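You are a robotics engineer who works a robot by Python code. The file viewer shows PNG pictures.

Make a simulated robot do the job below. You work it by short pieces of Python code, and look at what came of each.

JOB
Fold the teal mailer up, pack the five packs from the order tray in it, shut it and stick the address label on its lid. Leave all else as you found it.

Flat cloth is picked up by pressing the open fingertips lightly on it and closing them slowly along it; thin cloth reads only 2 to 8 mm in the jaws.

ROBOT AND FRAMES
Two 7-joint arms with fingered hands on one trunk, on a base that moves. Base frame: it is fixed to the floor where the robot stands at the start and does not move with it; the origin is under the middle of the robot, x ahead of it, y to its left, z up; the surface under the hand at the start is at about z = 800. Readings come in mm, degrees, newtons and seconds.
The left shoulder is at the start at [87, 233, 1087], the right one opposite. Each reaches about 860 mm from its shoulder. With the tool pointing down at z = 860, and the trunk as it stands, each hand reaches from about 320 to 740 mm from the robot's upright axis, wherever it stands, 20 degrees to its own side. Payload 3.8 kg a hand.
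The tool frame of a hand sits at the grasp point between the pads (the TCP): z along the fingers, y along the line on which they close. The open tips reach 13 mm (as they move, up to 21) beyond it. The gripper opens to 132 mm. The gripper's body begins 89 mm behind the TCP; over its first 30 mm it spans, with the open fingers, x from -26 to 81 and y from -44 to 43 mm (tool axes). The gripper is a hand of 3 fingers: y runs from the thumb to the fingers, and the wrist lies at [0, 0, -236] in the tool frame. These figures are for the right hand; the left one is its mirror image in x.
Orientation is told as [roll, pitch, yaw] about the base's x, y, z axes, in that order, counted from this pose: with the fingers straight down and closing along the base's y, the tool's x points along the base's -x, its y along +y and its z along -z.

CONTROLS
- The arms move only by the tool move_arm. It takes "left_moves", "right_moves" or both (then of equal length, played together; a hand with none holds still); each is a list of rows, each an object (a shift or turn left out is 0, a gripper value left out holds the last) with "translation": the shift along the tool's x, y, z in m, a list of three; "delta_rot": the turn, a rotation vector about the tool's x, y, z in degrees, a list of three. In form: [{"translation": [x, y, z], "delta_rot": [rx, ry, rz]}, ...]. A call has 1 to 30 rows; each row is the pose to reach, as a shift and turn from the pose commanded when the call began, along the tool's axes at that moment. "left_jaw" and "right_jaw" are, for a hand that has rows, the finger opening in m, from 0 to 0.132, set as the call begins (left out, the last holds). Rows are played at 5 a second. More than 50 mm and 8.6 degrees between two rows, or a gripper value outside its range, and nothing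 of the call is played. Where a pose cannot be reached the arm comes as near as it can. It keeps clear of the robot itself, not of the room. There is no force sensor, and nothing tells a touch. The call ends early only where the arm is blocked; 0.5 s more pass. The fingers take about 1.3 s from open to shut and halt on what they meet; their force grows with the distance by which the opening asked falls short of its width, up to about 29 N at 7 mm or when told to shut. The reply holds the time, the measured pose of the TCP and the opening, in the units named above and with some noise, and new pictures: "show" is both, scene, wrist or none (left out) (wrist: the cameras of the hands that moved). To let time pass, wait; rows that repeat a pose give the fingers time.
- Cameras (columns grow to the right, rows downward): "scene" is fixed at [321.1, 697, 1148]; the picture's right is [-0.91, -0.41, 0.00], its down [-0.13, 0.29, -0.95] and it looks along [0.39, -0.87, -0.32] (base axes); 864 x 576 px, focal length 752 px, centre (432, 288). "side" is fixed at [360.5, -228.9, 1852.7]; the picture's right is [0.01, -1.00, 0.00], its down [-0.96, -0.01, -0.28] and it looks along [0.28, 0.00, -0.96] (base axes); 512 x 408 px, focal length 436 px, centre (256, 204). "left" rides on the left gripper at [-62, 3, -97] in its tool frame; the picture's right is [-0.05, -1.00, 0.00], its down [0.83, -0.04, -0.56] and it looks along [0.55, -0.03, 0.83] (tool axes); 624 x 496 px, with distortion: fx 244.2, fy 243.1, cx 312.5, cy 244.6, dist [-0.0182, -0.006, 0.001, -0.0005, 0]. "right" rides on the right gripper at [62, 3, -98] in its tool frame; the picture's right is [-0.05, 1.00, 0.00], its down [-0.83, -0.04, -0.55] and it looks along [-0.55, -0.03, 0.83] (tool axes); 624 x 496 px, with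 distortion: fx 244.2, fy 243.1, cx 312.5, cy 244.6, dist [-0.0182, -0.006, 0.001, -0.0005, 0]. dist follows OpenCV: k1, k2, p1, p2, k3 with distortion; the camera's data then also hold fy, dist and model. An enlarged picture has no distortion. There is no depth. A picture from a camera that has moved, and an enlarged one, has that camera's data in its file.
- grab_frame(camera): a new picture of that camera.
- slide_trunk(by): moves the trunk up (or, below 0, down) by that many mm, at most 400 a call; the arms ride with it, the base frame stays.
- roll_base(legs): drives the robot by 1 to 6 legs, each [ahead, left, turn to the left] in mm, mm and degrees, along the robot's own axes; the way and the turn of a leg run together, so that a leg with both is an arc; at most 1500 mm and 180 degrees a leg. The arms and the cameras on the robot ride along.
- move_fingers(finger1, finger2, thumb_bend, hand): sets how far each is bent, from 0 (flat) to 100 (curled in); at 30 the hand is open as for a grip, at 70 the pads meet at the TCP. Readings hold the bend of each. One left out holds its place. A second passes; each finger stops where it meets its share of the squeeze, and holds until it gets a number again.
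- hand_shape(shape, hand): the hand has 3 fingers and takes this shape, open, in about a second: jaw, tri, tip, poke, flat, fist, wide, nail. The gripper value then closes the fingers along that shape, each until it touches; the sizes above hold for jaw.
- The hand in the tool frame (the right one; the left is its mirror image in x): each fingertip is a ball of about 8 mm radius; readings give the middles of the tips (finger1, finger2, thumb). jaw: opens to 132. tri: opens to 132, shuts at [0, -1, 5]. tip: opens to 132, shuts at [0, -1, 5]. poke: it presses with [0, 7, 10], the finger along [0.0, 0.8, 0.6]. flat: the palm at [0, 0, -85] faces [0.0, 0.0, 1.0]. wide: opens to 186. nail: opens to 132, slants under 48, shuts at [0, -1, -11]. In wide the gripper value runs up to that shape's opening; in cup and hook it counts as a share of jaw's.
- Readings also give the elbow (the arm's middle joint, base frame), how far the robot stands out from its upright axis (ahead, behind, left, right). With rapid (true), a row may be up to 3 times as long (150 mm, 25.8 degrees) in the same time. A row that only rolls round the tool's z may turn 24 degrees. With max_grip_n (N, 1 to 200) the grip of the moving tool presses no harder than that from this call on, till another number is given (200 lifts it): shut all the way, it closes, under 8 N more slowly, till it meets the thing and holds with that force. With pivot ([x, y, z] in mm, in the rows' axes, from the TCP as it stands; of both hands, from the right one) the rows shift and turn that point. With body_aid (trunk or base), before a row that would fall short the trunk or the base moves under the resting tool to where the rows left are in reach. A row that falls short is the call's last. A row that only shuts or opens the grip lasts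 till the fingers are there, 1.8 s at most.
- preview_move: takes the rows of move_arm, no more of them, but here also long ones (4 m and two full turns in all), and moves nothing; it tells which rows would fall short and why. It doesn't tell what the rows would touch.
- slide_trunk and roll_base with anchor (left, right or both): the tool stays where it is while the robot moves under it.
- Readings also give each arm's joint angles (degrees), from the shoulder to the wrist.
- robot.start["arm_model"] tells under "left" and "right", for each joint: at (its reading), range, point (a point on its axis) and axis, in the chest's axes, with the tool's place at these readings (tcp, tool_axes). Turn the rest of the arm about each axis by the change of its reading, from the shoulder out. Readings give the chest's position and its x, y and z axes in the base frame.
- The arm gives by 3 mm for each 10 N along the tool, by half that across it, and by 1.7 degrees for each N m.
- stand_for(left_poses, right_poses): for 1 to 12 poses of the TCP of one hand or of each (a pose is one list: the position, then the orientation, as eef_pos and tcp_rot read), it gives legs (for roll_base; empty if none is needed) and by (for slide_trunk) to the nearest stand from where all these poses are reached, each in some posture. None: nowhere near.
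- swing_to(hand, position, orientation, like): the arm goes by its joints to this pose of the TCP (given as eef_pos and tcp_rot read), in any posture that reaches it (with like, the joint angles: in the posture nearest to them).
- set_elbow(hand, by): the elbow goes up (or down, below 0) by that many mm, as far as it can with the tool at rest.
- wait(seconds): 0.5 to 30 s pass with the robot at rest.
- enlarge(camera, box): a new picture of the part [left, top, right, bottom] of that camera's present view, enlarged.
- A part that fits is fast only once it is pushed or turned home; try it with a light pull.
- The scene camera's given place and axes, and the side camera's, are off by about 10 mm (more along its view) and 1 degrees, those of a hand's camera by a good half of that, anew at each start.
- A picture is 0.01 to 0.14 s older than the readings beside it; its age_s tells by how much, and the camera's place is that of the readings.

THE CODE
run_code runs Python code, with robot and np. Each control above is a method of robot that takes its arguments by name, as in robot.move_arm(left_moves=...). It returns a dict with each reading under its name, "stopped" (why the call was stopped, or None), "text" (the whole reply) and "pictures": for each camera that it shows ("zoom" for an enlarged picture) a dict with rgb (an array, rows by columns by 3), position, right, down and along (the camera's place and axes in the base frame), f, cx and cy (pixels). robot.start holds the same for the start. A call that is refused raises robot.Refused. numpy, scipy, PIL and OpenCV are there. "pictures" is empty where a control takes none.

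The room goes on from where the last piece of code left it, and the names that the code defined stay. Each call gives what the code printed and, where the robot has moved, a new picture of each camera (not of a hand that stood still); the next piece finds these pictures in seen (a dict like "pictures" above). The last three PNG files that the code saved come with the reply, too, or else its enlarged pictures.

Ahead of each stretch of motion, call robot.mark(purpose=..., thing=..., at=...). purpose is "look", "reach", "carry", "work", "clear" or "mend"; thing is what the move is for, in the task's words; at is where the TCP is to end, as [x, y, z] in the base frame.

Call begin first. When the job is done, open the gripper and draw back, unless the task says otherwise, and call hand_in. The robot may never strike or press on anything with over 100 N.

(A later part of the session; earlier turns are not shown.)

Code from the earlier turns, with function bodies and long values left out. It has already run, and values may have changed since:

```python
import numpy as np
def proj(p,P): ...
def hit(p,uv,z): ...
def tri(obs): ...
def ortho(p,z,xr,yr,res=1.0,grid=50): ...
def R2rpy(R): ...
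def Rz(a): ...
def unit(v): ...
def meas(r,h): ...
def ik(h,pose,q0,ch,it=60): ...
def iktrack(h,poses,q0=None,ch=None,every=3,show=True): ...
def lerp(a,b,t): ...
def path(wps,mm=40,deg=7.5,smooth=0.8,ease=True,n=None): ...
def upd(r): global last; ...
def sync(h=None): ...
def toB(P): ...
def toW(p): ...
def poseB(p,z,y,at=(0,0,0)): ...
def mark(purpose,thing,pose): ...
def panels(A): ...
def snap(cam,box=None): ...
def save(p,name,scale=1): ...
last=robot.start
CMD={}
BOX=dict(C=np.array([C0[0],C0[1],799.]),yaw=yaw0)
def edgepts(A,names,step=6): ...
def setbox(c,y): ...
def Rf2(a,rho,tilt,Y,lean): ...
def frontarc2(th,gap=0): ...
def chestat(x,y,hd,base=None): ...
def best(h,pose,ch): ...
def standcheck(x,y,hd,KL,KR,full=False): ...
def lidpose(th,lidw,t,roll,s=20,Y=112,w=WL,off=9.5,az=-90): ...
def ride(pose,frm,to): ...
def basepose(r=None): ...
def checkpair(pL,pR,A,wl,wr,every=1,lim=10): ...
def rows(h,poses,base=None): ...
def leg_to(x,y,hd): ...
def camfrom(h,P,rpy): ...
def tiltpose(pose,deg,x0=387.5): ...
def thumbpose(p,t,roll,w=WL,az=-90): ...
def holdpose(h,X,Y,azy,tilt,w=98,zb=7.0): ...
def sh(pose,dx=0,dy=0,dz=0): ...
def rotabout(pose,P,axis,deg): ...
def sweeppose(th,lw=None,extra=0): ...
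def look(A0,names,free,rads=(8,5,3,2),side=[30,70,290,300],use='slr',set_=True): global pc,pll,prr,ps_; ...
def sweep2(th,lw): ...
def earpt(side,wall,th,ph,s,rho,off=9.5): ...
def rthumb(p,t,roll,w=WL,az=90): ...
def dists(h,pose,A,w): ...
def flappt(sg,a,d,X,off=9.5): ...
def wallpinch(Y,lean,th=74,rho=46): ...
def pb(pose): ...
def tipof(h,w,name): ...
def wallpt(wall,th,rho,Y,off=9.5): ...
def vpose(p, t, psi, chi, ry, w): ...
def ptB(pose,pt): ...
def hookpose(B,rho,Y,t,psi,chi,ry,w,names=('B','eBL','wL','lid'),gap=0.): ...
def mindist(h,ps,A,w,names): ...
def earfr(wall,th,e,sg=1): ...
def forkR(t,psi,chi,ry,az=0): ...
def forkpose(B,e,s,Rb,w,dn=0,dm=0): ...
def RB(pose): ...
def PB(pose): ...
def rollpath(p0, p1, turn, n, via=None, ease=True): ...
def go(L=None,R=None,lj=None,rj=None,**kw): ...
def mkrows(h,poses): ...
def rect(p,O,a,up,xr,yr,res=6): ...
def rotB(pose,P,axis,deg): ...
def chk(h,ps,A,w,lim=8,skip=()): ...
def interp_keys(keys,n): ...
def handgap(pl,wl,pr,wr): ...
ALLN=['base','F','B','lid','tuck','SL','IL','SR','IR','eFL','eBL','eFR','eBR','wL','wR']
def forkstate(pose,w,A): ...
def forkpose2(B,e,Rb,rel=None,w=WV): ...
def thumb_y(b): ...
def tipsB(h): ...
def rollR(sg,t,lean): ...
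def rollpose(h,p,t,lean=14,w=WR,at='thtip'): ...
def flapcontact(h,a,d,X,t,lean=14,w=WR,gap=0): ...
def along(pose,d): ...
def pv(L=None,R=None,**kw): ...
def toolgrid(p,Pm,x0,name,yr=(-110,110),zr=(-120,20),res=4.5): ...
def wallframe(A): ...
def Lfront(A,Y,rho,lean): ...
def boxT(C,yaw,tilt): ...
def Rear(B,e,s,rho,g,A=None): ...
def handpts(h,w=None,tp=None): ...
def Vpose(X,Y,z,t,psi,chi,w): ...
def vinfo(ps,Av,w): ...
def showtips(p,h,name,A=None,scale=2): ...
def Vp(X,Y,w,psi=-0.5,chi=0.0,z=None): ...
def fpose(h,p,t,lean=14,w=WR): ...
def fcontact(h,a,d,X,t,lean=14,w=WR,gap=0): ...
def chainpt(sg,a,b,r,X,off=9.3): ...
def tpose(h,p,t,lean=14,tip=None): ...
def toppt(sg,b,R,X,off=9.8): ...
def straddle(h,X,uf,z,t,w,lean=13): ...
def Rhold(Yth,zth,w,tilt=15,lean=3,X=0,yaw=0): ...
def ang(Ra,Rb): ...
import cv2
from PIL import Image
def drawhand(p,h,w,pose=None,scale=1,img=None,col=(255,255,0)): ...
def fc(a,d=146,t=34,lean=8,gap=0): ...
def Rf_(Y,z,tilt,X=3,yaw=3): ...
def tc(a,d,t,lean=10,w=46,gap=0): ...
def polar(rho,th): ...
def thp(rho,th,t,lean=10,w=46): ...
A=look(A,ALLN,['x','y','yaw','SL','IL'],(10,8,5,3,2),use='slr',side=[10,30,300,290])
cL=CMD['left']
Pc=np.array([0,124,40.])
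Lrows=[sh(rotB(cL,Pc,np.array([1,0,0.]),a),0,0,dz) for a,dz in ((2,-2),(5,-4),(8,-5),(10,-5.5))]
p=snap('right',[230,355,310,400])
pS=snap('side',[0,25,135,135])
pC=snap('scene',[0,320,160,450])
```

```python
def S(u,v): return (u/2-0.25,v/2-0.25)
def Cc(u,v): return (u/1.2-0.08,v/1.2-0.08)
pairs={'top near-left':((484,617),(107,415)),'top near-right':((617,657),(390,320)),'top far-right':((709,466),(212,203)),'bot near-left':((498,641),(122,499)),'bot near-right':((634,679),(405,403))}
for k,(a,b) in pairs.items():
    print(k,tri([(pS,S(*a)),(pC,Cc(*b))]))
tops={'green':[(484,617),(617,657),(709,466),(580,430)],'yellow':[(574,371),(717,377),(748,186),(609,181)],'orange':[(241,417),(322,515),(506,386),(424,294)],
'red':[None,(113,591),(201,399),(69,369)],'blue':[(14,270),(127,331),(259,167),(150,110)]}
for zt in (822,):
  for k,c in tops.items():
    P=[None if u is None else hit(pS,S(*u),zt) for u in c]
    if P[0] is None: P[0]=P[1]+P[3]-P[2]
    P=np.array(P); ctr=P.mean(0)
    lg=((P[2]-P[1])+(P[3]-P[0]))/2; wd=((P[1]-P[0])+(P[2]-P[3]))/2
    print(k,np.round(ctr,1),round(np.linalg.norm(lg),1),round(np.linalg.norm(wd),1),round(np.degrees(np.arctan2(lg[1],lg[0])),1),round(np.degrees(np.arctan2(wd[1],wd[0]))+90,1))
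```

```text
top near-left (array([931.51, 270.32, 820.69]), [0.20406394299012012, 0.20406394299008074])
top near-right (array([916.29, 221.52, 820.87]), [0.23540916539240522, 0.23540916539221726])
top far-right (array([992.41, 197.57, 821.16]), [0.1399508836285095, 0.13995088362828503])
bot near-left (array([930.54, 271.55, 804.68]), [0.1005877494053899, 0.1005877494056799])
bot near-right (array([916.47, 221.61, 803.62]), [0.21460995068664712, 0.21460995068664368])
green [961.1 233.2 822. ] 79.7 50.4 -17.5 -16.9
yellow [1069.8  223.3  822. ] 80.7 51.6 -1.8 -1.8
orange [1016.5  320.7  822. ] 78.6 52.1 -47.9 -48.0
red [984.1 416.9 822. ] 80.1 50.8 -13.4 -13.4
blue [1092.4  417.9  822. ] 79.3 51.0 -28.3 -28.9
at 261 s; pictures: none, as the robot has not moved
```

```python
PK={'green':(961.6,233.6,-17.3),'yellow':(1070.4,223.7,-1.8),'orange':(1017.1,321.2,-48.0),'red':(984.7,417.5,-13.4),'blue':(1093.1,418.5,-28.6)}
def Wpose(p,yaw_y,tilt=0):
    y=np.array([np.cos(np.radians(yaw_y)),np.sin(np.radians(yaw_y)),0]); z=np.array([0,0,-1.]); x=np.cross(y,z)
    R=np.c_[x,y,z]
    if tilt:
        f=x*np.sign(x[0]); z=z*np.cos(np.radians(tilt))+f*np.sin(np.radians(tilt)); x=np.cross(y,z); R=np.c_[x,y,z]
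    return (np.array(p,float),R)
def aslist(q): return [float(v) for v in q[0]]+[float(v) for v in R2rpy(q[1])]
def sf(Lp=None,Rp=None):
    kw={}
    if Lp: kw['left_poses']=[aslist(q) for q in Lp]
    if Rp: kw['right_poses']=[aslist(q) for q in Rp]
    r=robot.stand_for(**kw)
    return {k:v for k,v in r.items() if k in('legs','by')} or r['text']
for tilt in (0,12,25):
    ps=[Wpose((x,y,z),a+90,tilt) for k,(x,y,a) in PK.items() for z in (820,)]
    print(tilt,sf(ps))
print(robot.stand_for(left_poses=[aslist(q) for q in ps])['text'])
print(basepose())
```

```text
0 {'legs': [[225.0, 0.0, 0.0], [0.0, 0.0, -15.0]], 'by': 0.0}
12 {'legs': [[150.0, 75.0, 0.0], [0.0, 0.0, -15.0]], 'by': 0.0}
25 {'legs': [[150.0, 75.0, 0.0]], 'by': 0.0}
legs: [[150.0, 75.0, 0.0]]
by: 0.0
(183.5, 189.9, -25.4)
at 261 s; pictures: scene, side
```

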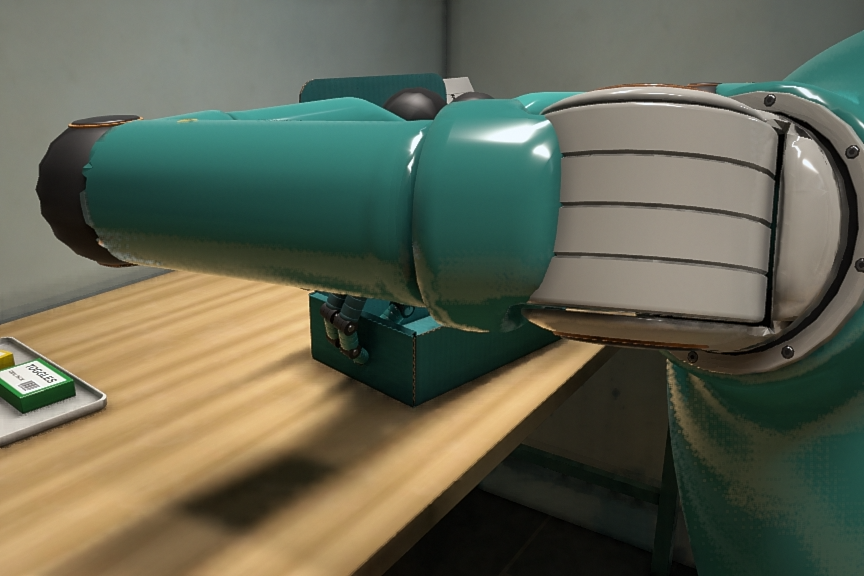

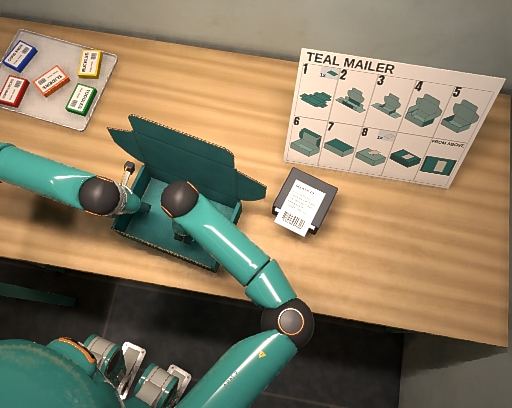

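```python
p=snap('scene',None)
bx,by,hd=basepose(); fw=np.array([np.cos(np.radians(hd)),np.sin(np.radians(hd)),0]); lf=np.array([-fw[1],fw[0],0])
im=p['rgb'].copy()
for a in (0,100,200,300):
    pts=[proj(p,np.array([bx,by,z])+a*fw) for z in (500,1000)]
    cv2.line(im,tuple(int(v) for v in np.ravel(pts[0])[:2]),tuple(int(v) for v in np.ravel(pts[1])[:2]),(255,255,0),1)
for z in (600,700,760,800,900):
    pts=[proj(p,np.array([bx,by,z])+a*fw) for a in (0,350)]
    cv2.line(im,tuple(int(v) for v in np.ravel(pts[0])[:2]),tuple(int(v) for v in np.ravel(pts[1])[:2]),(255,0,0) if z==800 else (255,255,255),1)
Image.fromarray(im).save('a.png')
p=snap('side',None); im=cv2.resize(p['rgb'],None,fx=2,fy=2)
for z,col in ((0,(255,255,0)),(300,(0,255,255)),(800,(255,0,0))):
    for a in (100,200,300):
        pts=[2*np.ravel(proj(p,np.array([bx,by,z])+a*fw+b*lf))[:2] for b in (-250,250)]
        cv2.line(im,tuple(int(v) for v in pts[0]),tuple(int(v) for v in pts[1]),col,1)
Image.fromarray(im).save('b.png')
print({k:v for k,v in robot.start.items() if k in('stands out','chest position','chest axes','trunk travel left (down, up)')})
```

```text
{'trunk travel left (down, up)': [-375.0, 107.0], 'stands out': [675.0, 280.0, 422.0, 568.0], 'chest position': [41.7, -0.2, 1074.3], 'chest axes': [[0.8929, 0.0, -0.4503], [0.0, 1.0, 0.0], [0.4503, 0.0, 0.8929]]}
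at 261 s; pictures: a.png, b.png
```

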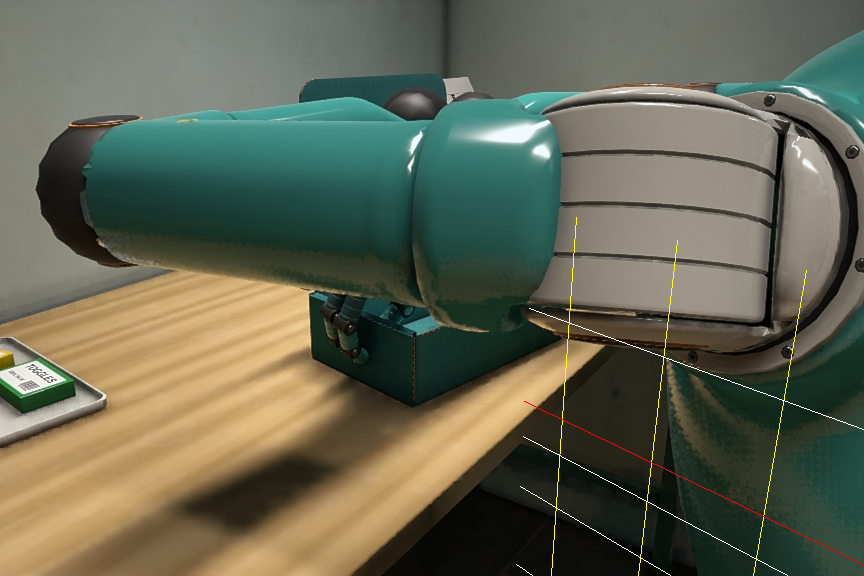

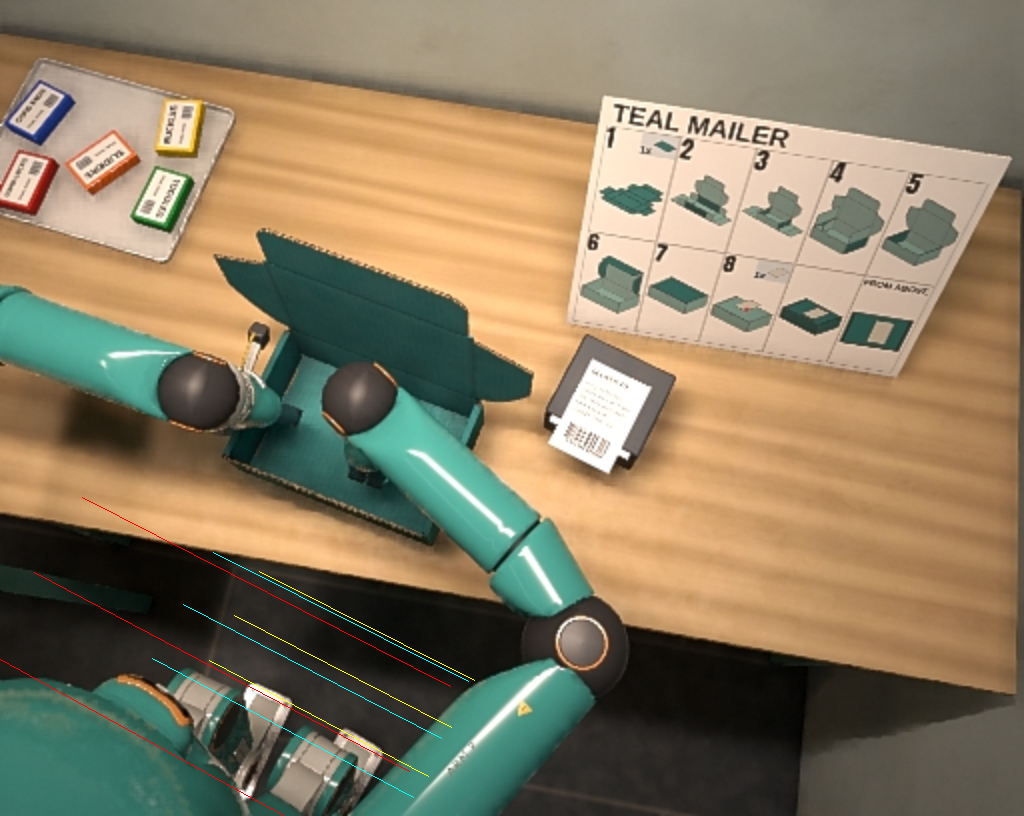

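```python
realBOX=dict(C=BOX['C'].copy(),yaw=BOX['yaw'])
def lidfr(ph):
    p=np.radians(ph); return np.array([-np.sin(p),0,np.cos(p)]),np.array([-np.cos(p),0,-np.sin(p)])
HG=np.array([81.,0,76.5])
def wingpinch(h,th,ph,psi=25,s=118,e=42,back=0,off=0,hg=None):
    sg=1 if h=='left' else -1
    u,n=lidfr(ph); t=np.radians(th); Yv=np.array([0,sg,0.])
    w=Yv*np.cos(t)+n*np.sin(t); m=n*np.cos(t)-Yv*np.sin(t)
    z=-(u*np.cos(np.radians(psi))+w*np.sin(np.radians(psi)))
    P=(HG if hg is None else hg)+s*u+115.5*Yv+e*w+off*m-back*z
    return poseB(P,z,-m,at=(0,0,4))
print({k:(np.round(v,1).tolist() if not isinstance(v,tuple) else [np.round(x,1).tolist() for x in v]) for k,v in panels(dict(A,B=90,lid=0,F=90)).items() if k in('wL','tuck','lid')})
setbox(np.array([680.,-20,799.]),-23.)
def stand_box(dist,dY=0,dyaw=0):
    p=toW(np.array([-dist,dY,0.])); return (p[0],p[1],BOX['yaw']+dyaw)
for dist in (520,580):
  st=stand_box(dist); ch=chestat(*st); print('stand',np.round(st))
  for psi in (25,40):
    seq=[wingpinch('right',th,-3,psi) for th in np.linspace(0,100,11)]+[wingpinch('right',95,ph,psi) for ph in np.linspace(0,45,10)]
    print('psi',psi)
    iktrack('right',seq,q0=np.array([105,60,-70,110,-100,85,-100.]),ch=ch,every=5)
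setbox(realBOX['C'],realBOX['yaw'])
print([ (j['range']) for j in robot.start['arm_model']['right']['joints']] if 'joints' in robot.start['arm_model']['right'] else robot.start['arm_model']['right'])
```

```text
{'lid': [[82.0, -115.5, 77.0], [82.0, -115.5, 237.0], [82.0, 115.5, 237.0], [82.0, 115.5, 77.0]], 'tuck': [[82.0, -110.5, 237.0], [82.0, -110.5, 285.5], [82.0, -104.0, 300.5], [82.0, -89.0, 307.0], [82.0, 89.0, 307.0], [82.0, 104.0, 300.5], [82.0, 110.5, 285.5], [82.0, 110.5, 237.0]], 'wL': [[82.0, 115.5, 79.5], [82.0, 127.0, 81.5], [82.0, 139.0, 88.5], [82.0, 160.0, 111.5], [82.0, 181.0, 147.5], [82.0, 181.0, 207.5], [82.0, 115.5, 230.5]]}
stand [201. 183. -23.]
psi 25
r 0 [ 113.   61.  -61.   69.  -66.   93. -141.] err 0.1 elbow [ 383. -324. 1128.] wrist [ 669. -297. 1211.]
r 5 [119.  72. -70. 101. -80.  77. -72.] err 0.0 elbow [ 331. -349. 1161.] wrist [ 588. -207. 1217.]
r 10 [132.  59. -82. 103. -90.  88.  -8.] err 0.0 elbow [ 390. -294. 1205.] wrist [ 605.  -87. 1218.]
r 15 [ 132.   65.  -88.  134. -119.   86.   17.] err 0.1 elbow [ 363. -316. 1201.] wrist [ 485.  -49. 1142.]
r 17 [ 139.   61. -104.  141. -133.   88.   34.] err 9.9 elbow [ 377. -294. 1224.] wrist [ 453.  -34. 1096.]
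r 18 [ 145.   55. -116.  141. -140.   89.   46.] err 30.9 elbow [ 393. -264. 1246.] wrist [ 451.  -28. 1072.]
r 19 [ 149.   46. -125.  141. -145.   92.   59.] err 43.1 elbow [ 415. -224. 1261.] wrist [ 445.  -21. 1043.]
r 20 [ 151.   36. -133.  141. -148.   97.   72.] err 44.7 elbow [ 442. -173. 1263.] wrist [ 435.  -13. 1011.]
psi 40
r 0 [ 102.   63.  -49.   70.  -61.   89. -145.] err 0.1 elbow [ 362. -343. 1088.] wrist [ 647. -345. 1177.]
r 5 [107.  80. -61. 113. -88.  62. -68.] err 0.0 elbow [ 283. -374. 1135.] wrist [ 536. -222. 1185.]
r 10 [ 128.   60.  -79.  115. -108.   91.    4.] err 0.0 elbow [ 389. -303. 1187.] wrist [ 559.  -57. 1187.]
r 15 [ 140.   59. -106.  141. -137.   90.   35.] err 0.8 elbow [ 382. -287. 1228.] wrist [ 452.  -30. 1093.]
r 16 [ 146.   53. -117.  141. -143.   92.   47.] err 20.4 elbow [ 397. -256. 1250.] wrist [ 450.  -25. 1069.]
r 17 [ 150.   45. -127.  141. -147.   95.   60.] err 31.6 elbow [ 419. -214. 1265.] wrist [ 444.  -18. 1041.]
r 18 [ 152.   34. -134.  141. -148.  100.   73.] err 33.1 elbow [ 444. -162. 1268.] wrist [ 434.  -11. 1010.]
r 19 [ 153.   22. -140.  141. -147.  105.   86.] err 25.5 elbow [ 466. -103. 1257.] wrist [419.  -5. 978.]
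r 20 [ 151.   13. -144.  141. -144.  110.   95.] err 11.7 elbow [ 482.  -59. 1231.] wrist [401.  -2. 948.]
stand [146. 207. -23.]
psi 25
r 0 [ 120.   48.  -67.   39.  -67.   97. -156.] err 0.1 elbow [ 383. -245. 1141.] wrist [ 669. -297. 1211.]
r 5 [124.  66. -79.  85. -76.  74. -82.] err 0.0 elbow [ 308. -303. 1174.] wrist [ 588. -207. 1217.]
r 10 [134.  54. -88.  88. -89.  84. -18.] err 0.0 elbow [ 355. -250. 1207.] wrist [ 605.  -87. 1218.]
r 15 [ 131.   64.  -91.  122. -120.   79.    9.] err 0.0 elbow [ 315. -289. 1198.] wrist [ 485.  -49. 1142.]
r 20 [ 142.   48. -126.  138. -156.   91.   54.] err 0.1 elbow [ 369. -219. 1227.] wrist [ 403.  -14. 1012.]
psi 40
r 0 [ 109.   50.  -48.   42.  -69.   97. -157.] err 0.1 elbow [ 369. -269. 1099.] wrist [ 647. -345. 1177.]
r 5 [106.  72. -58.  98. -89.  65. -76.] err 0.0 elbow [ 269. -338. 1117.] wrist [ 536. -222. 1185.]
r 10 [ 125.   56.  -77.  102. -111.   88.   -6.] err 0.0 elbow [ 351. -271. 1170.] wrist [ 559.  -57. 1187.]
r 15 [ 128.   62.  -94.  130. -141.   87.   21.] err 0.2 elbow [ 327. -287. 1180.] wrist [ 452.  -30. 1093.]
r 20 [ 146.   26. -143.  134. -157.  105.   79.] err 0.1 elbow [ 419. -116. 1227.] wrist [392.  -5. 951.]
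{'at': [23.23, 128.18, 25.27, 109.5, -49.6, 93.31, 127.37], 'range': [[-66.0, 170.0], [-23.0, 147.0], [-147.0, 147.0], [2.0, 144.0], [-164.0, 164.0], [-115.0, 115.0], [-172.0, 172.0]], 'point': [[20.0, -173.9, 0.0], [28.1, -242.4, 1.6], [14.4, -319.3, 58.7], [2.4, -488.0, 211.0], [70.1, -449.0, 273.0], [208.2, -326.7, 356.3], [233.1, -326.7, 307.2]], 'axis': [[0.0, -0.9553, 0.2955], [-0.9189, -0.1166, -0.3769], [-0.1413, -0.7947, 0.5904], [-0.7253, 0.489, 0.4846], [0.6823, 0.6044, 0.4113], [-0.5399, 0.7959, -0.2739], [0.4527, 0.0003, -0.8917]], 'slides': [False, False, False, False, False, False, False], 'tcp': [315.2, -326.7, 145.5], 'tool_axes': [[-0.8917, 0.0019, -0.4527], [0.0016, 1.0, 0.0011], [0.4527, 0.0003, -0.8917]]}
at 261 s; pictures: none, as the robot has not moved
```

```python
cL=CMD['left']; cR=CMD['right']
relP=toB(cL[0])+np.array([0,0,1.5]); y0=BOX['yaw']
def robotpose(ahead,left,z,zdir,ydir,st=None):
    bx,by,hd=st or basepose(); Rr=Rz(hd)
    zz=unit(Rr@np.array(zdir,float)); yy=Rr@np.array(ydir,float); yy=unit(yy-zz*(yy@zz))
    return (np.array([bx,by,0])+Rr@np.array([ahead,left,z]),np.c_[np.cross(yy,zz),yy,zz])
Rrest=robotpose(430,-290,1000,(0.25,0.15,-1),(0,-1,0))
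Rup=sh(cR,-8,-8,125)
s_,an_=rollpath(Rup,Rrest,-1,8); print(an_)
Rrows=[sh(cR,0,0,14),sh(cR,-2,-2,50),sh(cR,-6,-6,95)]+s_
print([chk('right',[q],A,10,20) for q in Rrows])
setbox(np.array([680.,-20,799.]),-23.)
Ld=(toW(relP),Rz(-23-y0)@cL[1])
Lrows=[cL]*3+path([cL,Ld],n=7)+[Ld]
print(pv(L=Lrows,R=Rrows),[chk('right',[q],A,10,20) for q in Rrows[4:]])
mark('carry','mailer (slide it back from the edge)',Ld)
go(L=Lrows,R=Rrows,rapid=True)
A.update(SL=90,IL=180,eBL=90,eFL=90,B=88.5,F=88.5)
A=look(A,ALLN,['x','y','yaw','B','F','lid'],(10,8,5,3,2),use='sl',side=[10,30,300,290])
print(np.round(tipsB('left'),1).tolist())
```

```text
-86.8040148497984
[{'base': (6.9, 0), 'table': (9.9, 0)}, {}, {}, {}, {}, {}, {}, {}, {}, {}, {}]
every row is in reach [{}, {}, {}, {}, {}, {}, {}]
fit [676.7 -17.3 799. ] -25.89 {'F': 86.5, 'B': 86.3, 'lid': -1.3, 'eBL': 90.0, 'eFL': 90.0, 'eBR': 90.7, 'eFR': 89.0, 'SR': 90.0, 'IR': 180.0, 'SL': 90.0, 'IL': 180.0} inl 289 of 398
[[10.6, 126.7, 42.3], [-13.3, 126.7, 37.7], [-0.9, 106.0, 38.2]]
at 263 s; pictures: scene, right, left, side, a.png, b.png
```

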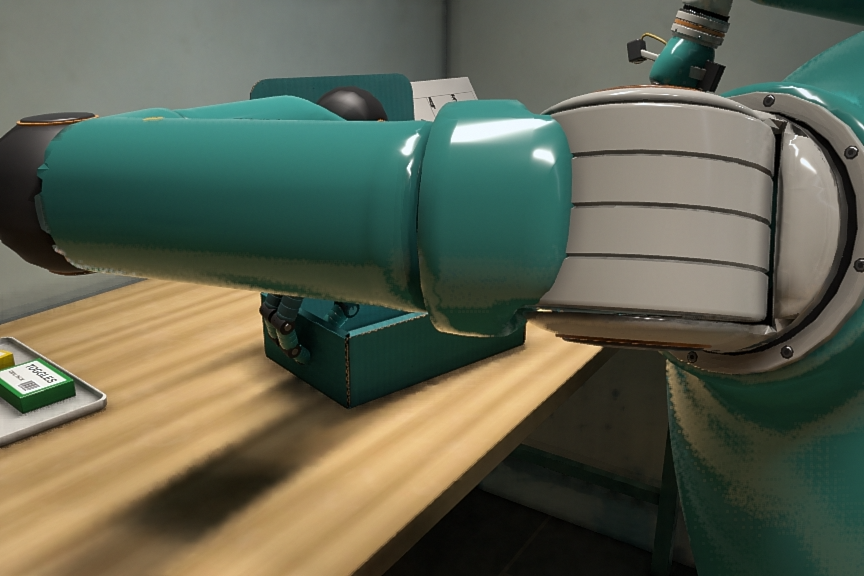

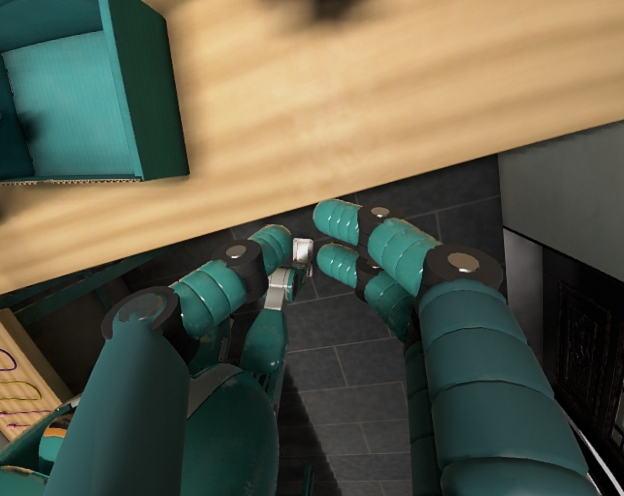

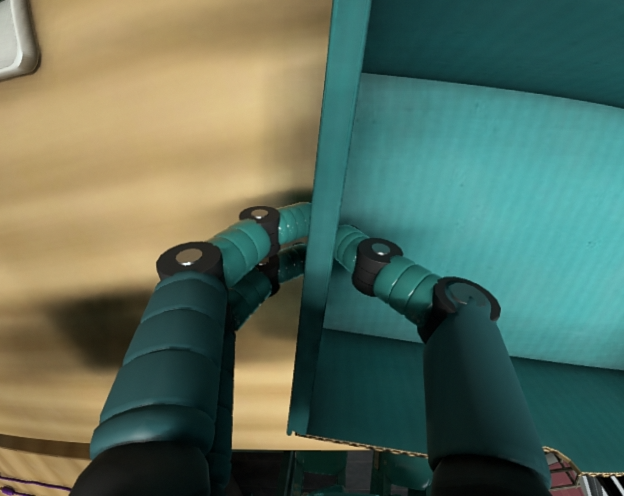

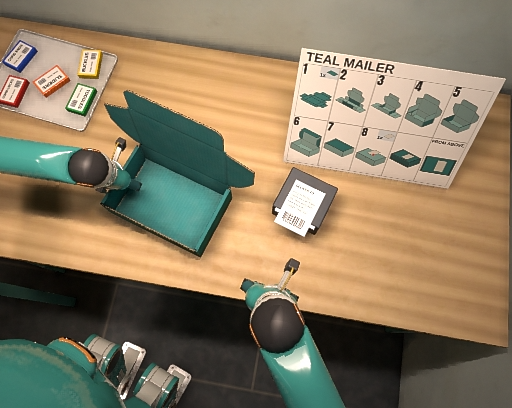

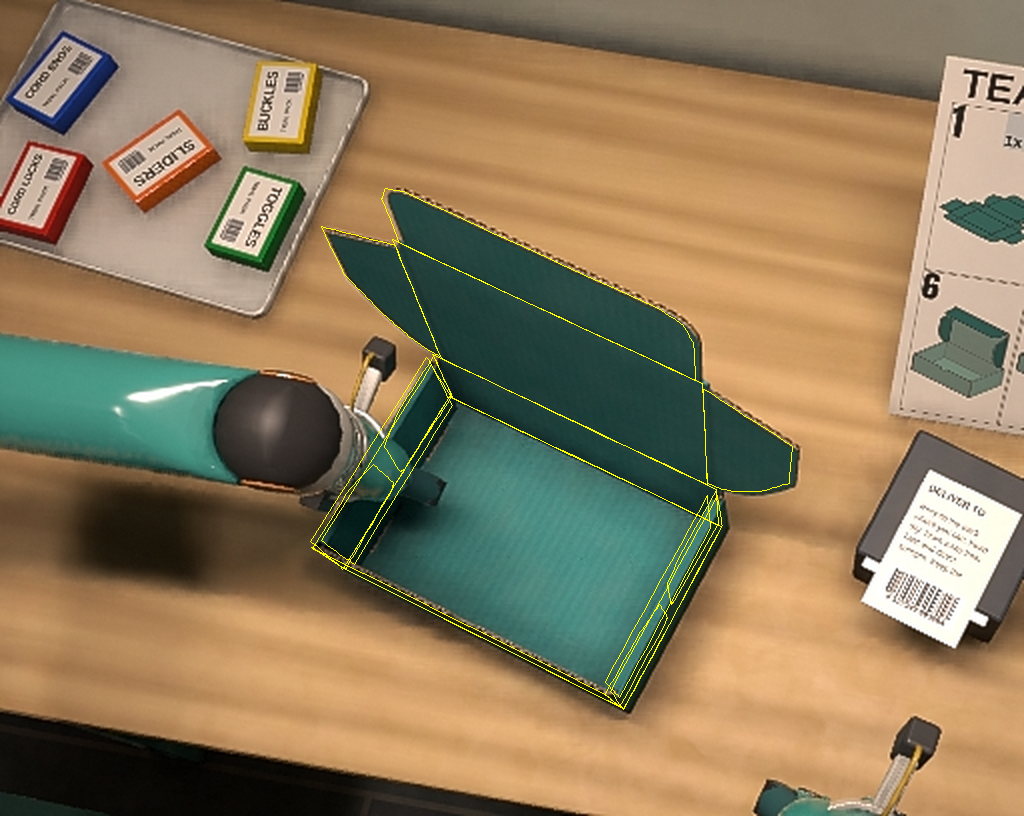

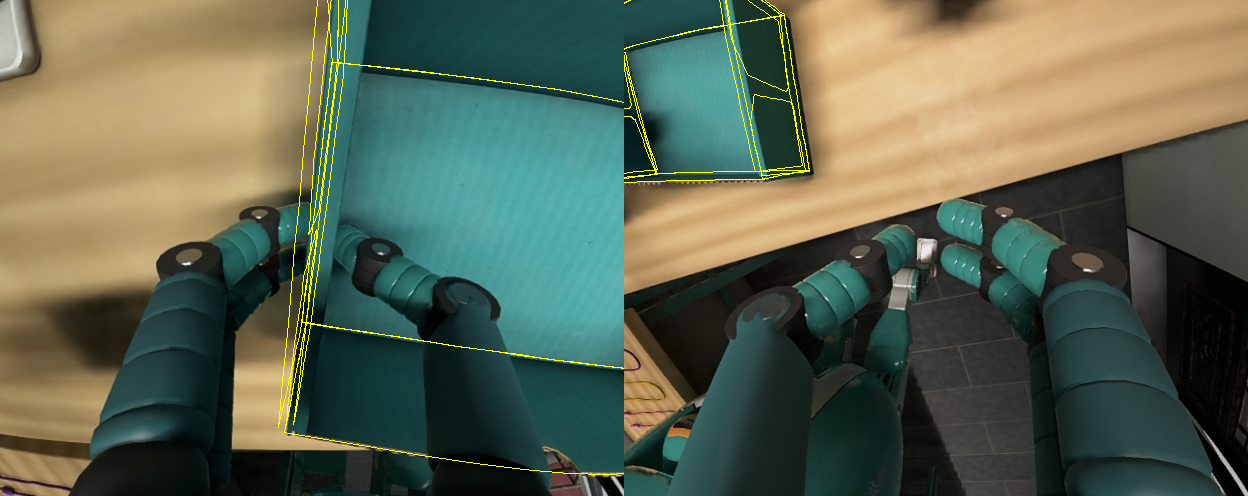

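```python
def pickpose(name,z=None,lean=9,grip='w'):
    x,y,a=PK[name]
    if grip=='w': return Wpose((x,y,z),a+90,lean)
    return Wpose((x,y,z),a,0)
def placepose(Y,z,X=6,lean=9,grip='w'):
    p=toW(np.array([X,Y,z]))
    return Wpose(p,BOX['yaw']+(90 if grip=='w' else 0),lean if grip=='w' else 0)
def edge_dist(x,y): return -((x-545.8)*0.9863+(y-384.1)*(-0.1649))
qL=np.array(last['left_joint angles'])
for st in ((300,200,-30),(300,230,-35),(290,240,-30),(280,230,-35),(290,200,-40),(285,250,-40)):
    ch=chestat(*st); out=[]
    for nm,g in (('red','w'),('orange','w'),('yellow','w'),('blue','w'),('green','l')):
        r=ik('left',pickpose(nm,821,9,g),np.array([110,40,-70,50,-70,90,-70.]),ch)
        out.append((nm,int(r[0][3]),int(r[0][5]),int(r[0][6]),round(float(np.sum(r[1:])),1)))
    for Y in (42,-42):
        r=ik('left',placepose(Y,20),qL,ch); out.append((Y,np.round(r[0]).astype(int).tolist(),round(float(np.sum(r[1:])),1)))
    print(st,round(edge_dist(*st[:2])),out)
```

```text
Traceback (most recent call last):
  File "code190", line 15, in <module>
    out.append((nm,int(r[0][3]),int(r[0][5]),int(r[0][6]),round(float(np.sum(r[1:])),1)))
                                                                      ~~~~~~^^^^^^^
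ValueError: setting an array element with a sequence. The requested array has an inhomogeneous shape after 1 dimensions. The detected shape was (2,) + inhomogeneous part.
at 263 s; pictures: none, as the robot has not moved
```

```python
r=ik('left',pickpose('red',821),np.array([110,40,-70,50,-70,90,-70.]),chestat(300,200,-30)); print(r)
for st in ((300,200,-30),(300,230,-35),(290,240,-30),(280,230,-35),(290,200,-40),(285,250,-40)):
    ch=chestat(*st); out=[]
    for nm,g in (('red','w'),('orange','w'),('yellow','w'),('blue','w'),('green','l')):
        r=ik('left',pickpose(nm,821,9,g),np.array([110,40,-70,50,-70,90,-70.]),ch)
        out.append((nm,int(r[0][3]),int(r[0][5]),int(r[0][6]),round(float(r[1]),1)))
    for Y in (42,-42):
        r=ik('left',placepose(Y,20),qL,ch); out.append((Y,np.round(r[0]).astype(int).tolist(),round(float(r[1]),1)))
    print(st,round(edge_dist(*st[:2])),out)
```

```text
(array([ 79.09, 105.58, -68.36,  95.61, -81.33,  63.81, -61.18]), np.float64(0.01989173279860034), array([[ 438.85,  320.18, 1064.99],
       [ 492.53,  363.23, 1070.07],
       [ 551.8 ,  435.88, 1093.96],
       [ 713.41,  589.08, 1141.11],
       [ 802.45,  550.96, 1117.74],
       [ 948.63,  426.09, 1054.48],
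       [ 957.04,  424.03, 1000.07]]))
(300, 200, -30) 212 [('red', 95, 63, -61, 0.0), ('orange', 84, 71, -92, 0.0), ('yellow', 64, 77, -43, 0.0), ('blue', 57, 73, -96, 0.2), ('green', 88, 83, -135, 0.1), (42, [102, 46, -70, 118, -104, 93, 8], 0.1), (-42, [107, 32, -72, 105, -105, 94, 10], 0.3)]
(300, 230, -35) 217 [('red', 99, 60, -57, 0.2), ('orange', 88, 68, -89, 0.1), ('yellow', 68, 77, -39, 0.0), ('blue', 63, 70, -92, 0.0), ('green', 91, 82, -132, 0.1), (42, [102, 48, -69, 117, -104, 94, 10], 0.1), (-42, [106, 33, -71, 103, -105, 94, 11], 0.2)]
(290, 240, -30) 229 [('red', 94, 67, -56, 0.2), ('orange', 80, 73, -90, 0.1), ('yellow', 55, 78, -44, 0.1), ('blue', 54, 75, -93, 0.0), ('green', 82, 84, -135, 0.1), (42, [104, 41, -70, 109, -105, 93, 4], 0.1), (-42, [109, 26, -72, 95, -105, 93, 5], 0.0)]
(280, 230, -35) 237 [('red', 94, 62, -60, 0.1), ('orange', 82, 70, -92, 0.0), ('yellow', 60, 77, -44, 0.0), ('blue', 54, 73, -96, 0.0), ('green', 85, 83, -136, 0.1), (42, [101, 49, -68, 115, -104, 93, 6], 0.0), (-42, [106, 35, -71, 102, -105, 94, 8], 0.1)]
(290, 200, -40) 222 [('red', 97, 52, -67, 0.0), ('orange', 88, 62, -96, 0.1), ('yellow', 72, 74, -42, 0.0), ('blue', 61, 66, -100, 0.1), ('green', 95, 77, -136, 0.1), (42, [97, 60, -66, 127, -104, 93, 12], 0.0), (-42, [103, 45, -70, 115, -104, 94, 15], 0.1)]
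(285, 250, -40) 235 [('red', 98, 57, -58, 0.0), ('orange', 87, 66, -90, 0.3), ('yellow', 66, 76, -40, 0.1), ('blue', 62, 68, -93, 0.1), ('green', 90, 81, -133, 0.1), (42, [100, 52, -68, 116, -104, 93, 9], 0.0), (-42, [105, 38, -70, 103, -105, 94, 10], 0.1)]
at 263 s; pictures: none, as the robot has not moved
```

```python
ST=(270,225,-33)
cL=CMD['left']
q_open=sh(cL,0,2,0)
q_up=sh(rotB(cL,np.array([0,121,40.]),np.array([1,0,0.]),-6),-3,4,70)
Lrows=[cL,q_open]+path([q_open,q_up],n=3)
print([chk('left',[q],A,44,8) for q in Lrows])
mark('clear','left side wall of the mailer',q_up)
go(L=Lrows,lj=44)
A=look(A,ALLN,['x','y','yaw','B','F','lid'],(8,5,3,2),use='sl',side=[10,30,300,290])
p=snap('side',[90,140,190,240]); save(p,'c.png',2)
```

```text
[{}, {}, {}, {}, {}]
fit [674.4 -17.9 799. ] -26.04 {'F': 87.9, 'B': 85.8, 'lid': -1.1, 'eBL': 90.0, 'eFL': 90.0, 'eBR': 90.7, 'eFR': 89.0, 'SR': 90.0, 'IR': 180.0, 'SL': 90.0, 'IL': 180.0} inl 359 of 511
at 266 s; pictures: scene, left, side, a.png, b.png, c.png
```

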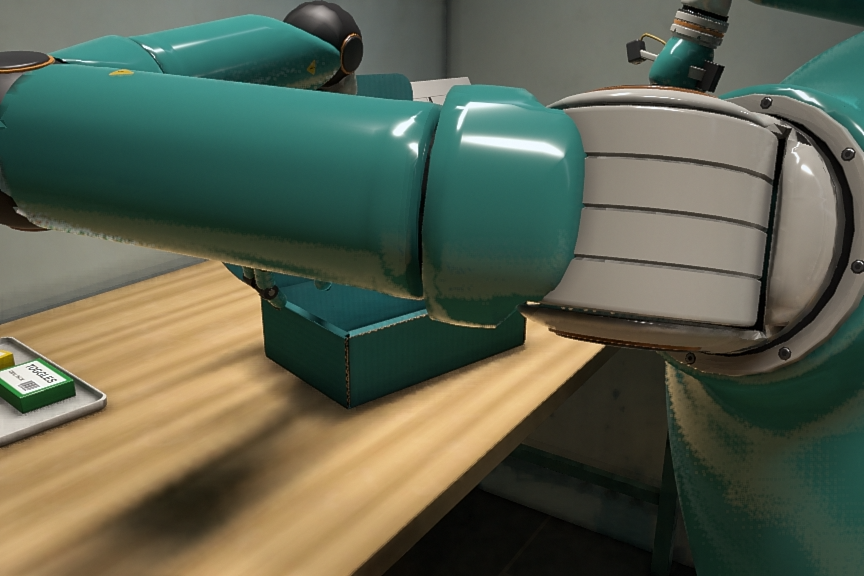

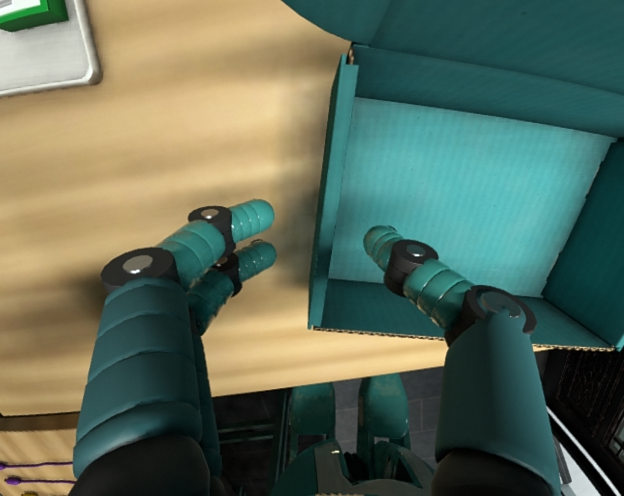

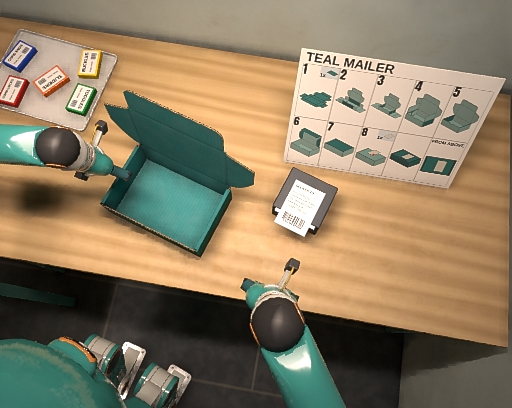

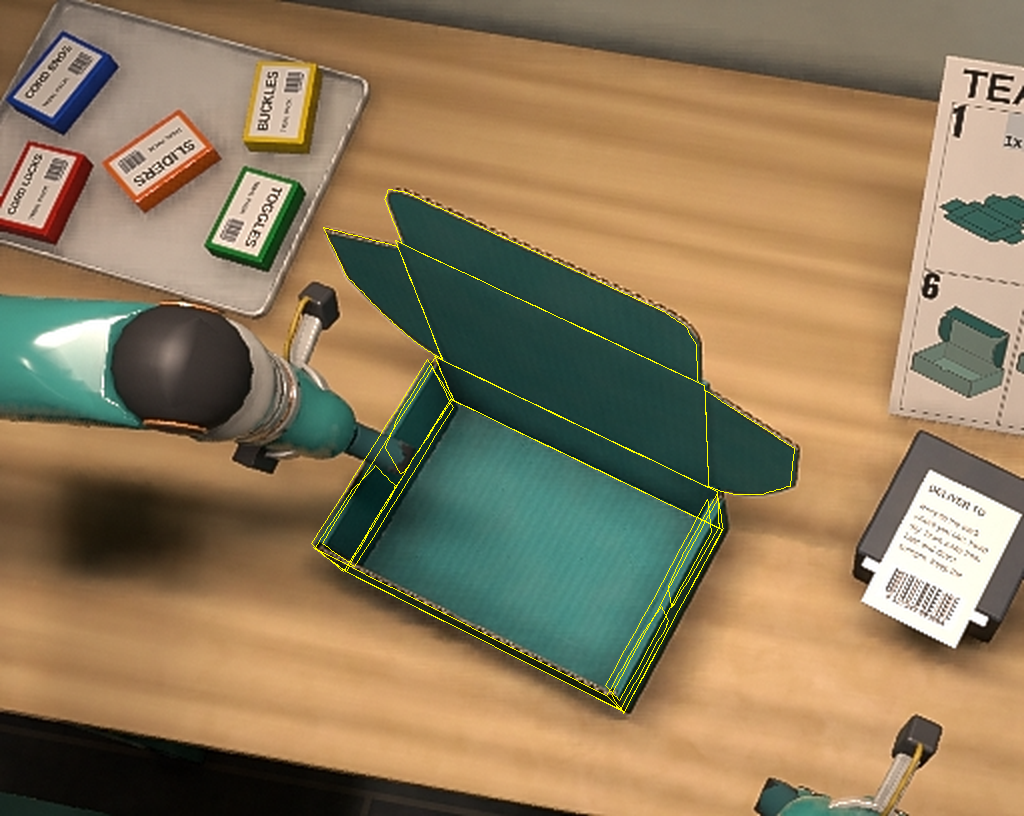

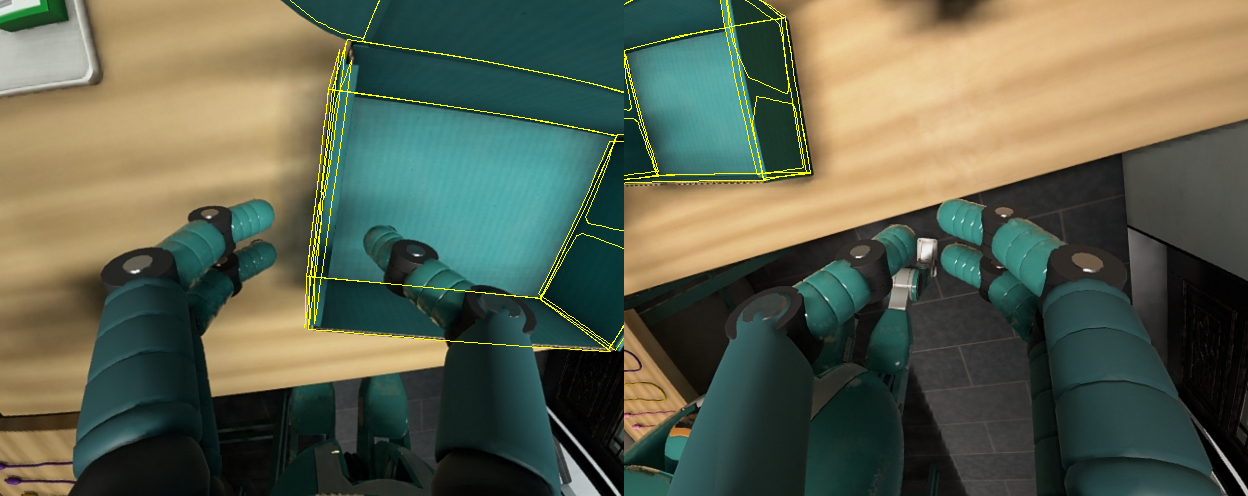

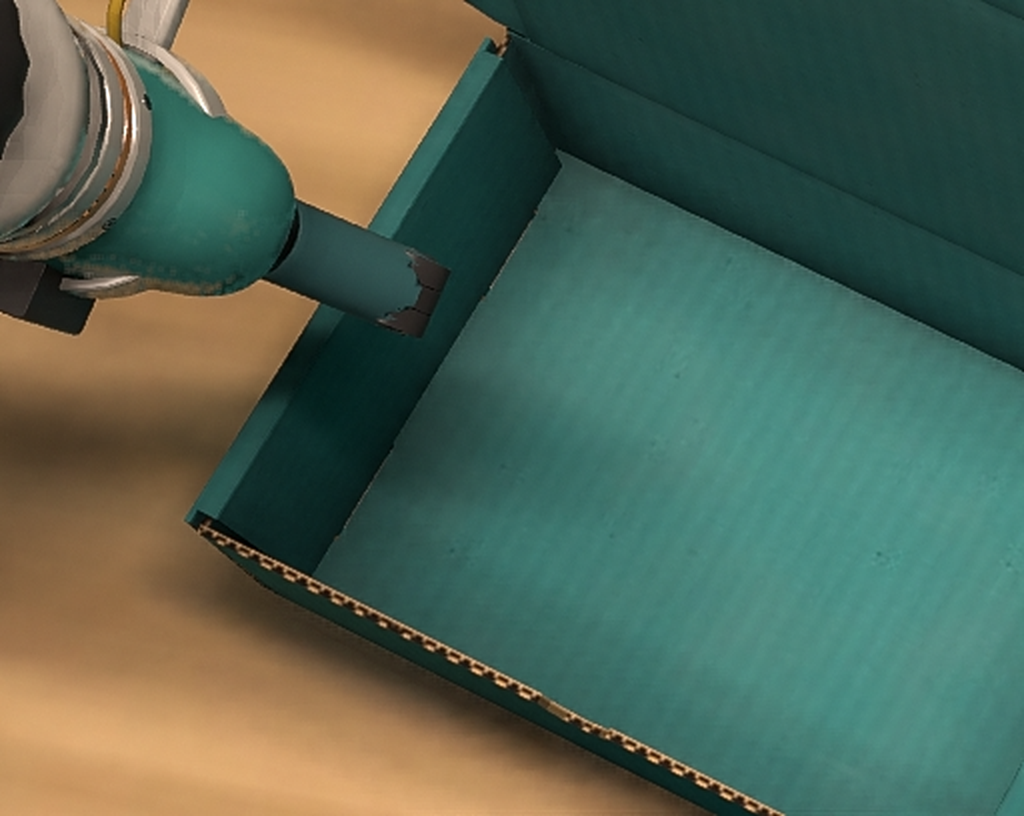

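```python
cur_st=basepose()
hover=sh_w=pickpose('red',900)
pre=ride(hover,ST,cur_st); print(np.round(pre[0]), np.round(ride(CMD['right'],cur_st,ST)[0]))
cL=CMD['left']
via=(cL[0]+np.array([20,130,15.]),lerp(cL,pre,.4)[1])
Lrows=path([cL,via,pre],mm=45)
print(len(Lrows),[chk('left',[q],A,66,25) for q in Lrows],pv(L=Lrows))
leg=leg_to(*ST); print(leg)
```

```text
[866. 475. 900.] [ 473. -252. 1000.]
11 [{}, {}, {}, {}, {}, {}, {}, {}, {}, {}, {}] every row is in reach
[58.42670958495947, 72.89285234372855, -7.600000000000001]
at 266 s; pictures: scene, side
```

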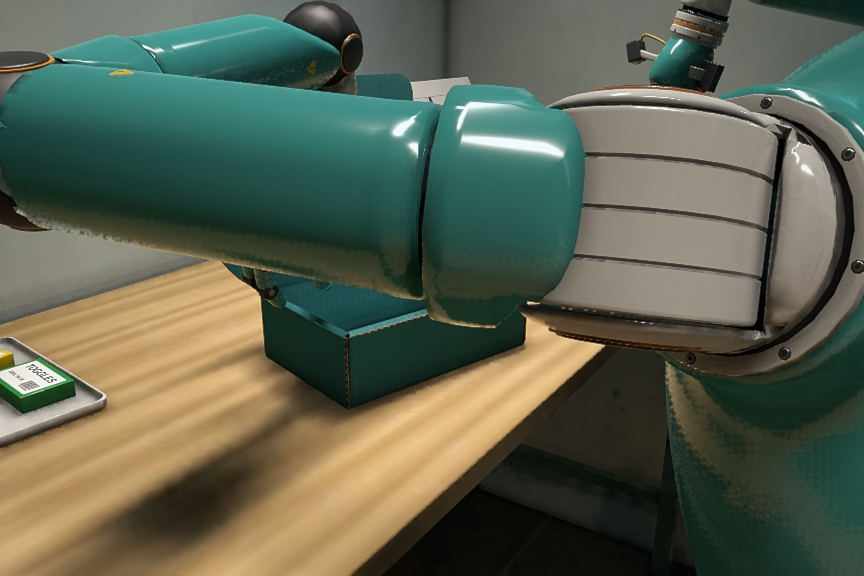

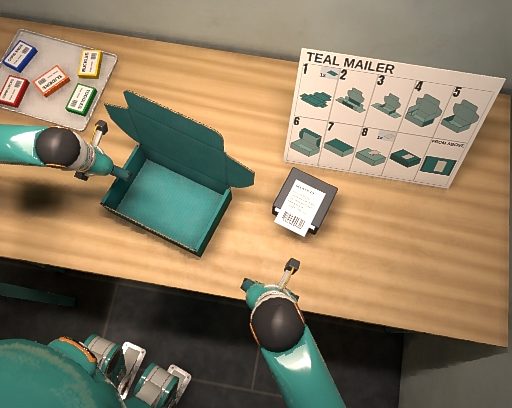

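```python
hov=Wpose((945,345,905),76.6,9)
pre=ride(hov,ST,cur_st); print(np.round(pre[0]))
via=(cL[0]+np.array([20,110,8.]),lerp(cL,pre,.4)[1])
Lrows=path([cL,via,pre],mm=48)
print(len(Lrows),[chk('left',[q],A,66,25) for q in Lrows])
mark('reach','red pack (CORD LOCKS)',hov)
go(L=Lrows,lj=66)
r_=robot.roll_base(legs=[[float(v) for v in leg_to(*ST)]]); upd(r_); sync()
print(r_['stopped'],basepose(),np.round(CMD['left'][0]),np.round(CMD['right'][0]))
```

```text
[837. 398. 905.]
8 [{}, {}, {}, {}, {}, {}, {}, {}]
None (269.2, 226.3, -33.1) [943. 340. 903.] [ 469. -252.  999.]
at 270 s; pictures: scene, right, left, side
```

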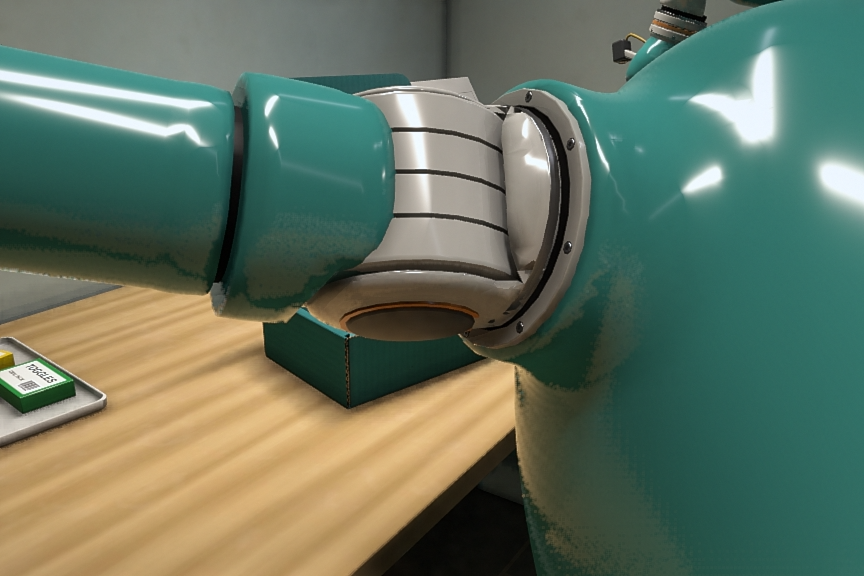

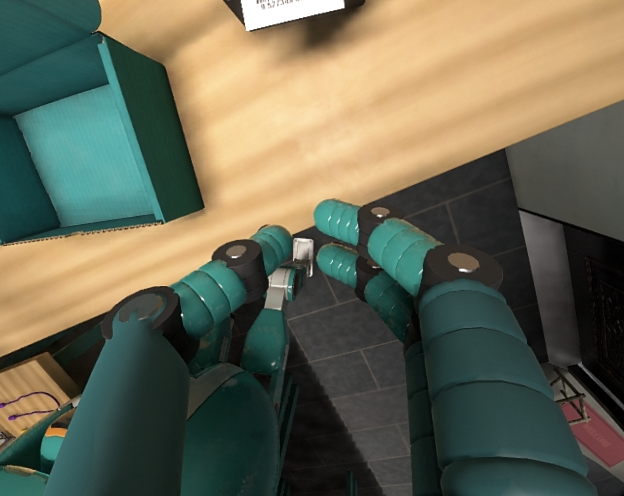

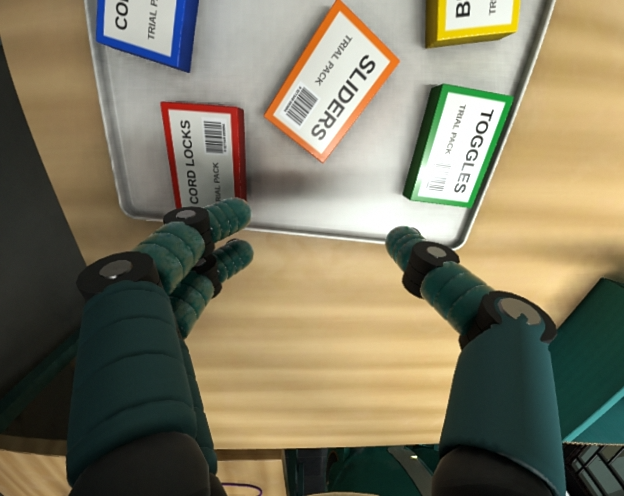

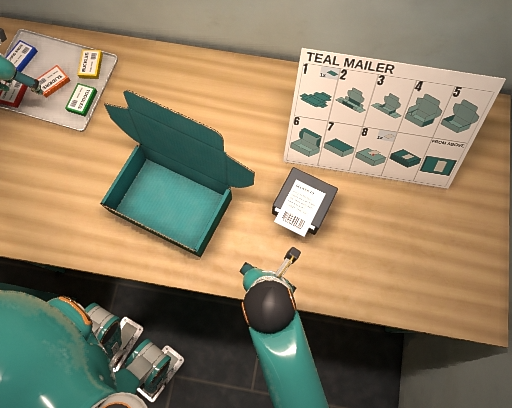

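```python
def packcorners(name,z=821,L=80,W=51):
    x,y,a=PK[name]; d=Rz(a)
    return [np.array([x,y,z])+d@np.array([sx*L/2,sy*W/2,0]) for sx,sy in ((1,1),(1,-1),(-1,-1),(-1,1))]
def drawpoly(im,p,pts,scale=1,col=(255,0,255),closed=True):
    Q=[]
    n=len(pts)
    for i in range(n if closed else n-1):
        for t in np.linspace(0,1,8):
            Q.append(np.ravel(proj(p,pts[i]*(1-t)+pts[(i+1)%n]*t))[:2])
    Q=((np.array(Q)+0.5)*scale-0.5)
    cv2.polylines(im,[np.round(Q*16).astype(np.int32)],False,col,1,cv2.LINE_AA,4)
pL=snap('left',None)
im=cv2.resize(pL['rgb'],None,fx=2,fy=2,interpolation=cv2.INTER_CUBIC)
for k in PK: drawpoly(im,pL,packcorners(k),2)
Image.fromarray(im[:560]).save('a.png')
o=ortho(pL,812,(850,1200),(130,530),res=0.4,grid=50)
print(type(o))
(Image.fromarray(o) if isinstance(o,np.ndarray) else o).save('b.png')
```

```text
<class 'PIL.Image.Image'>
at 270 s; pictures: a.png, b.png
```

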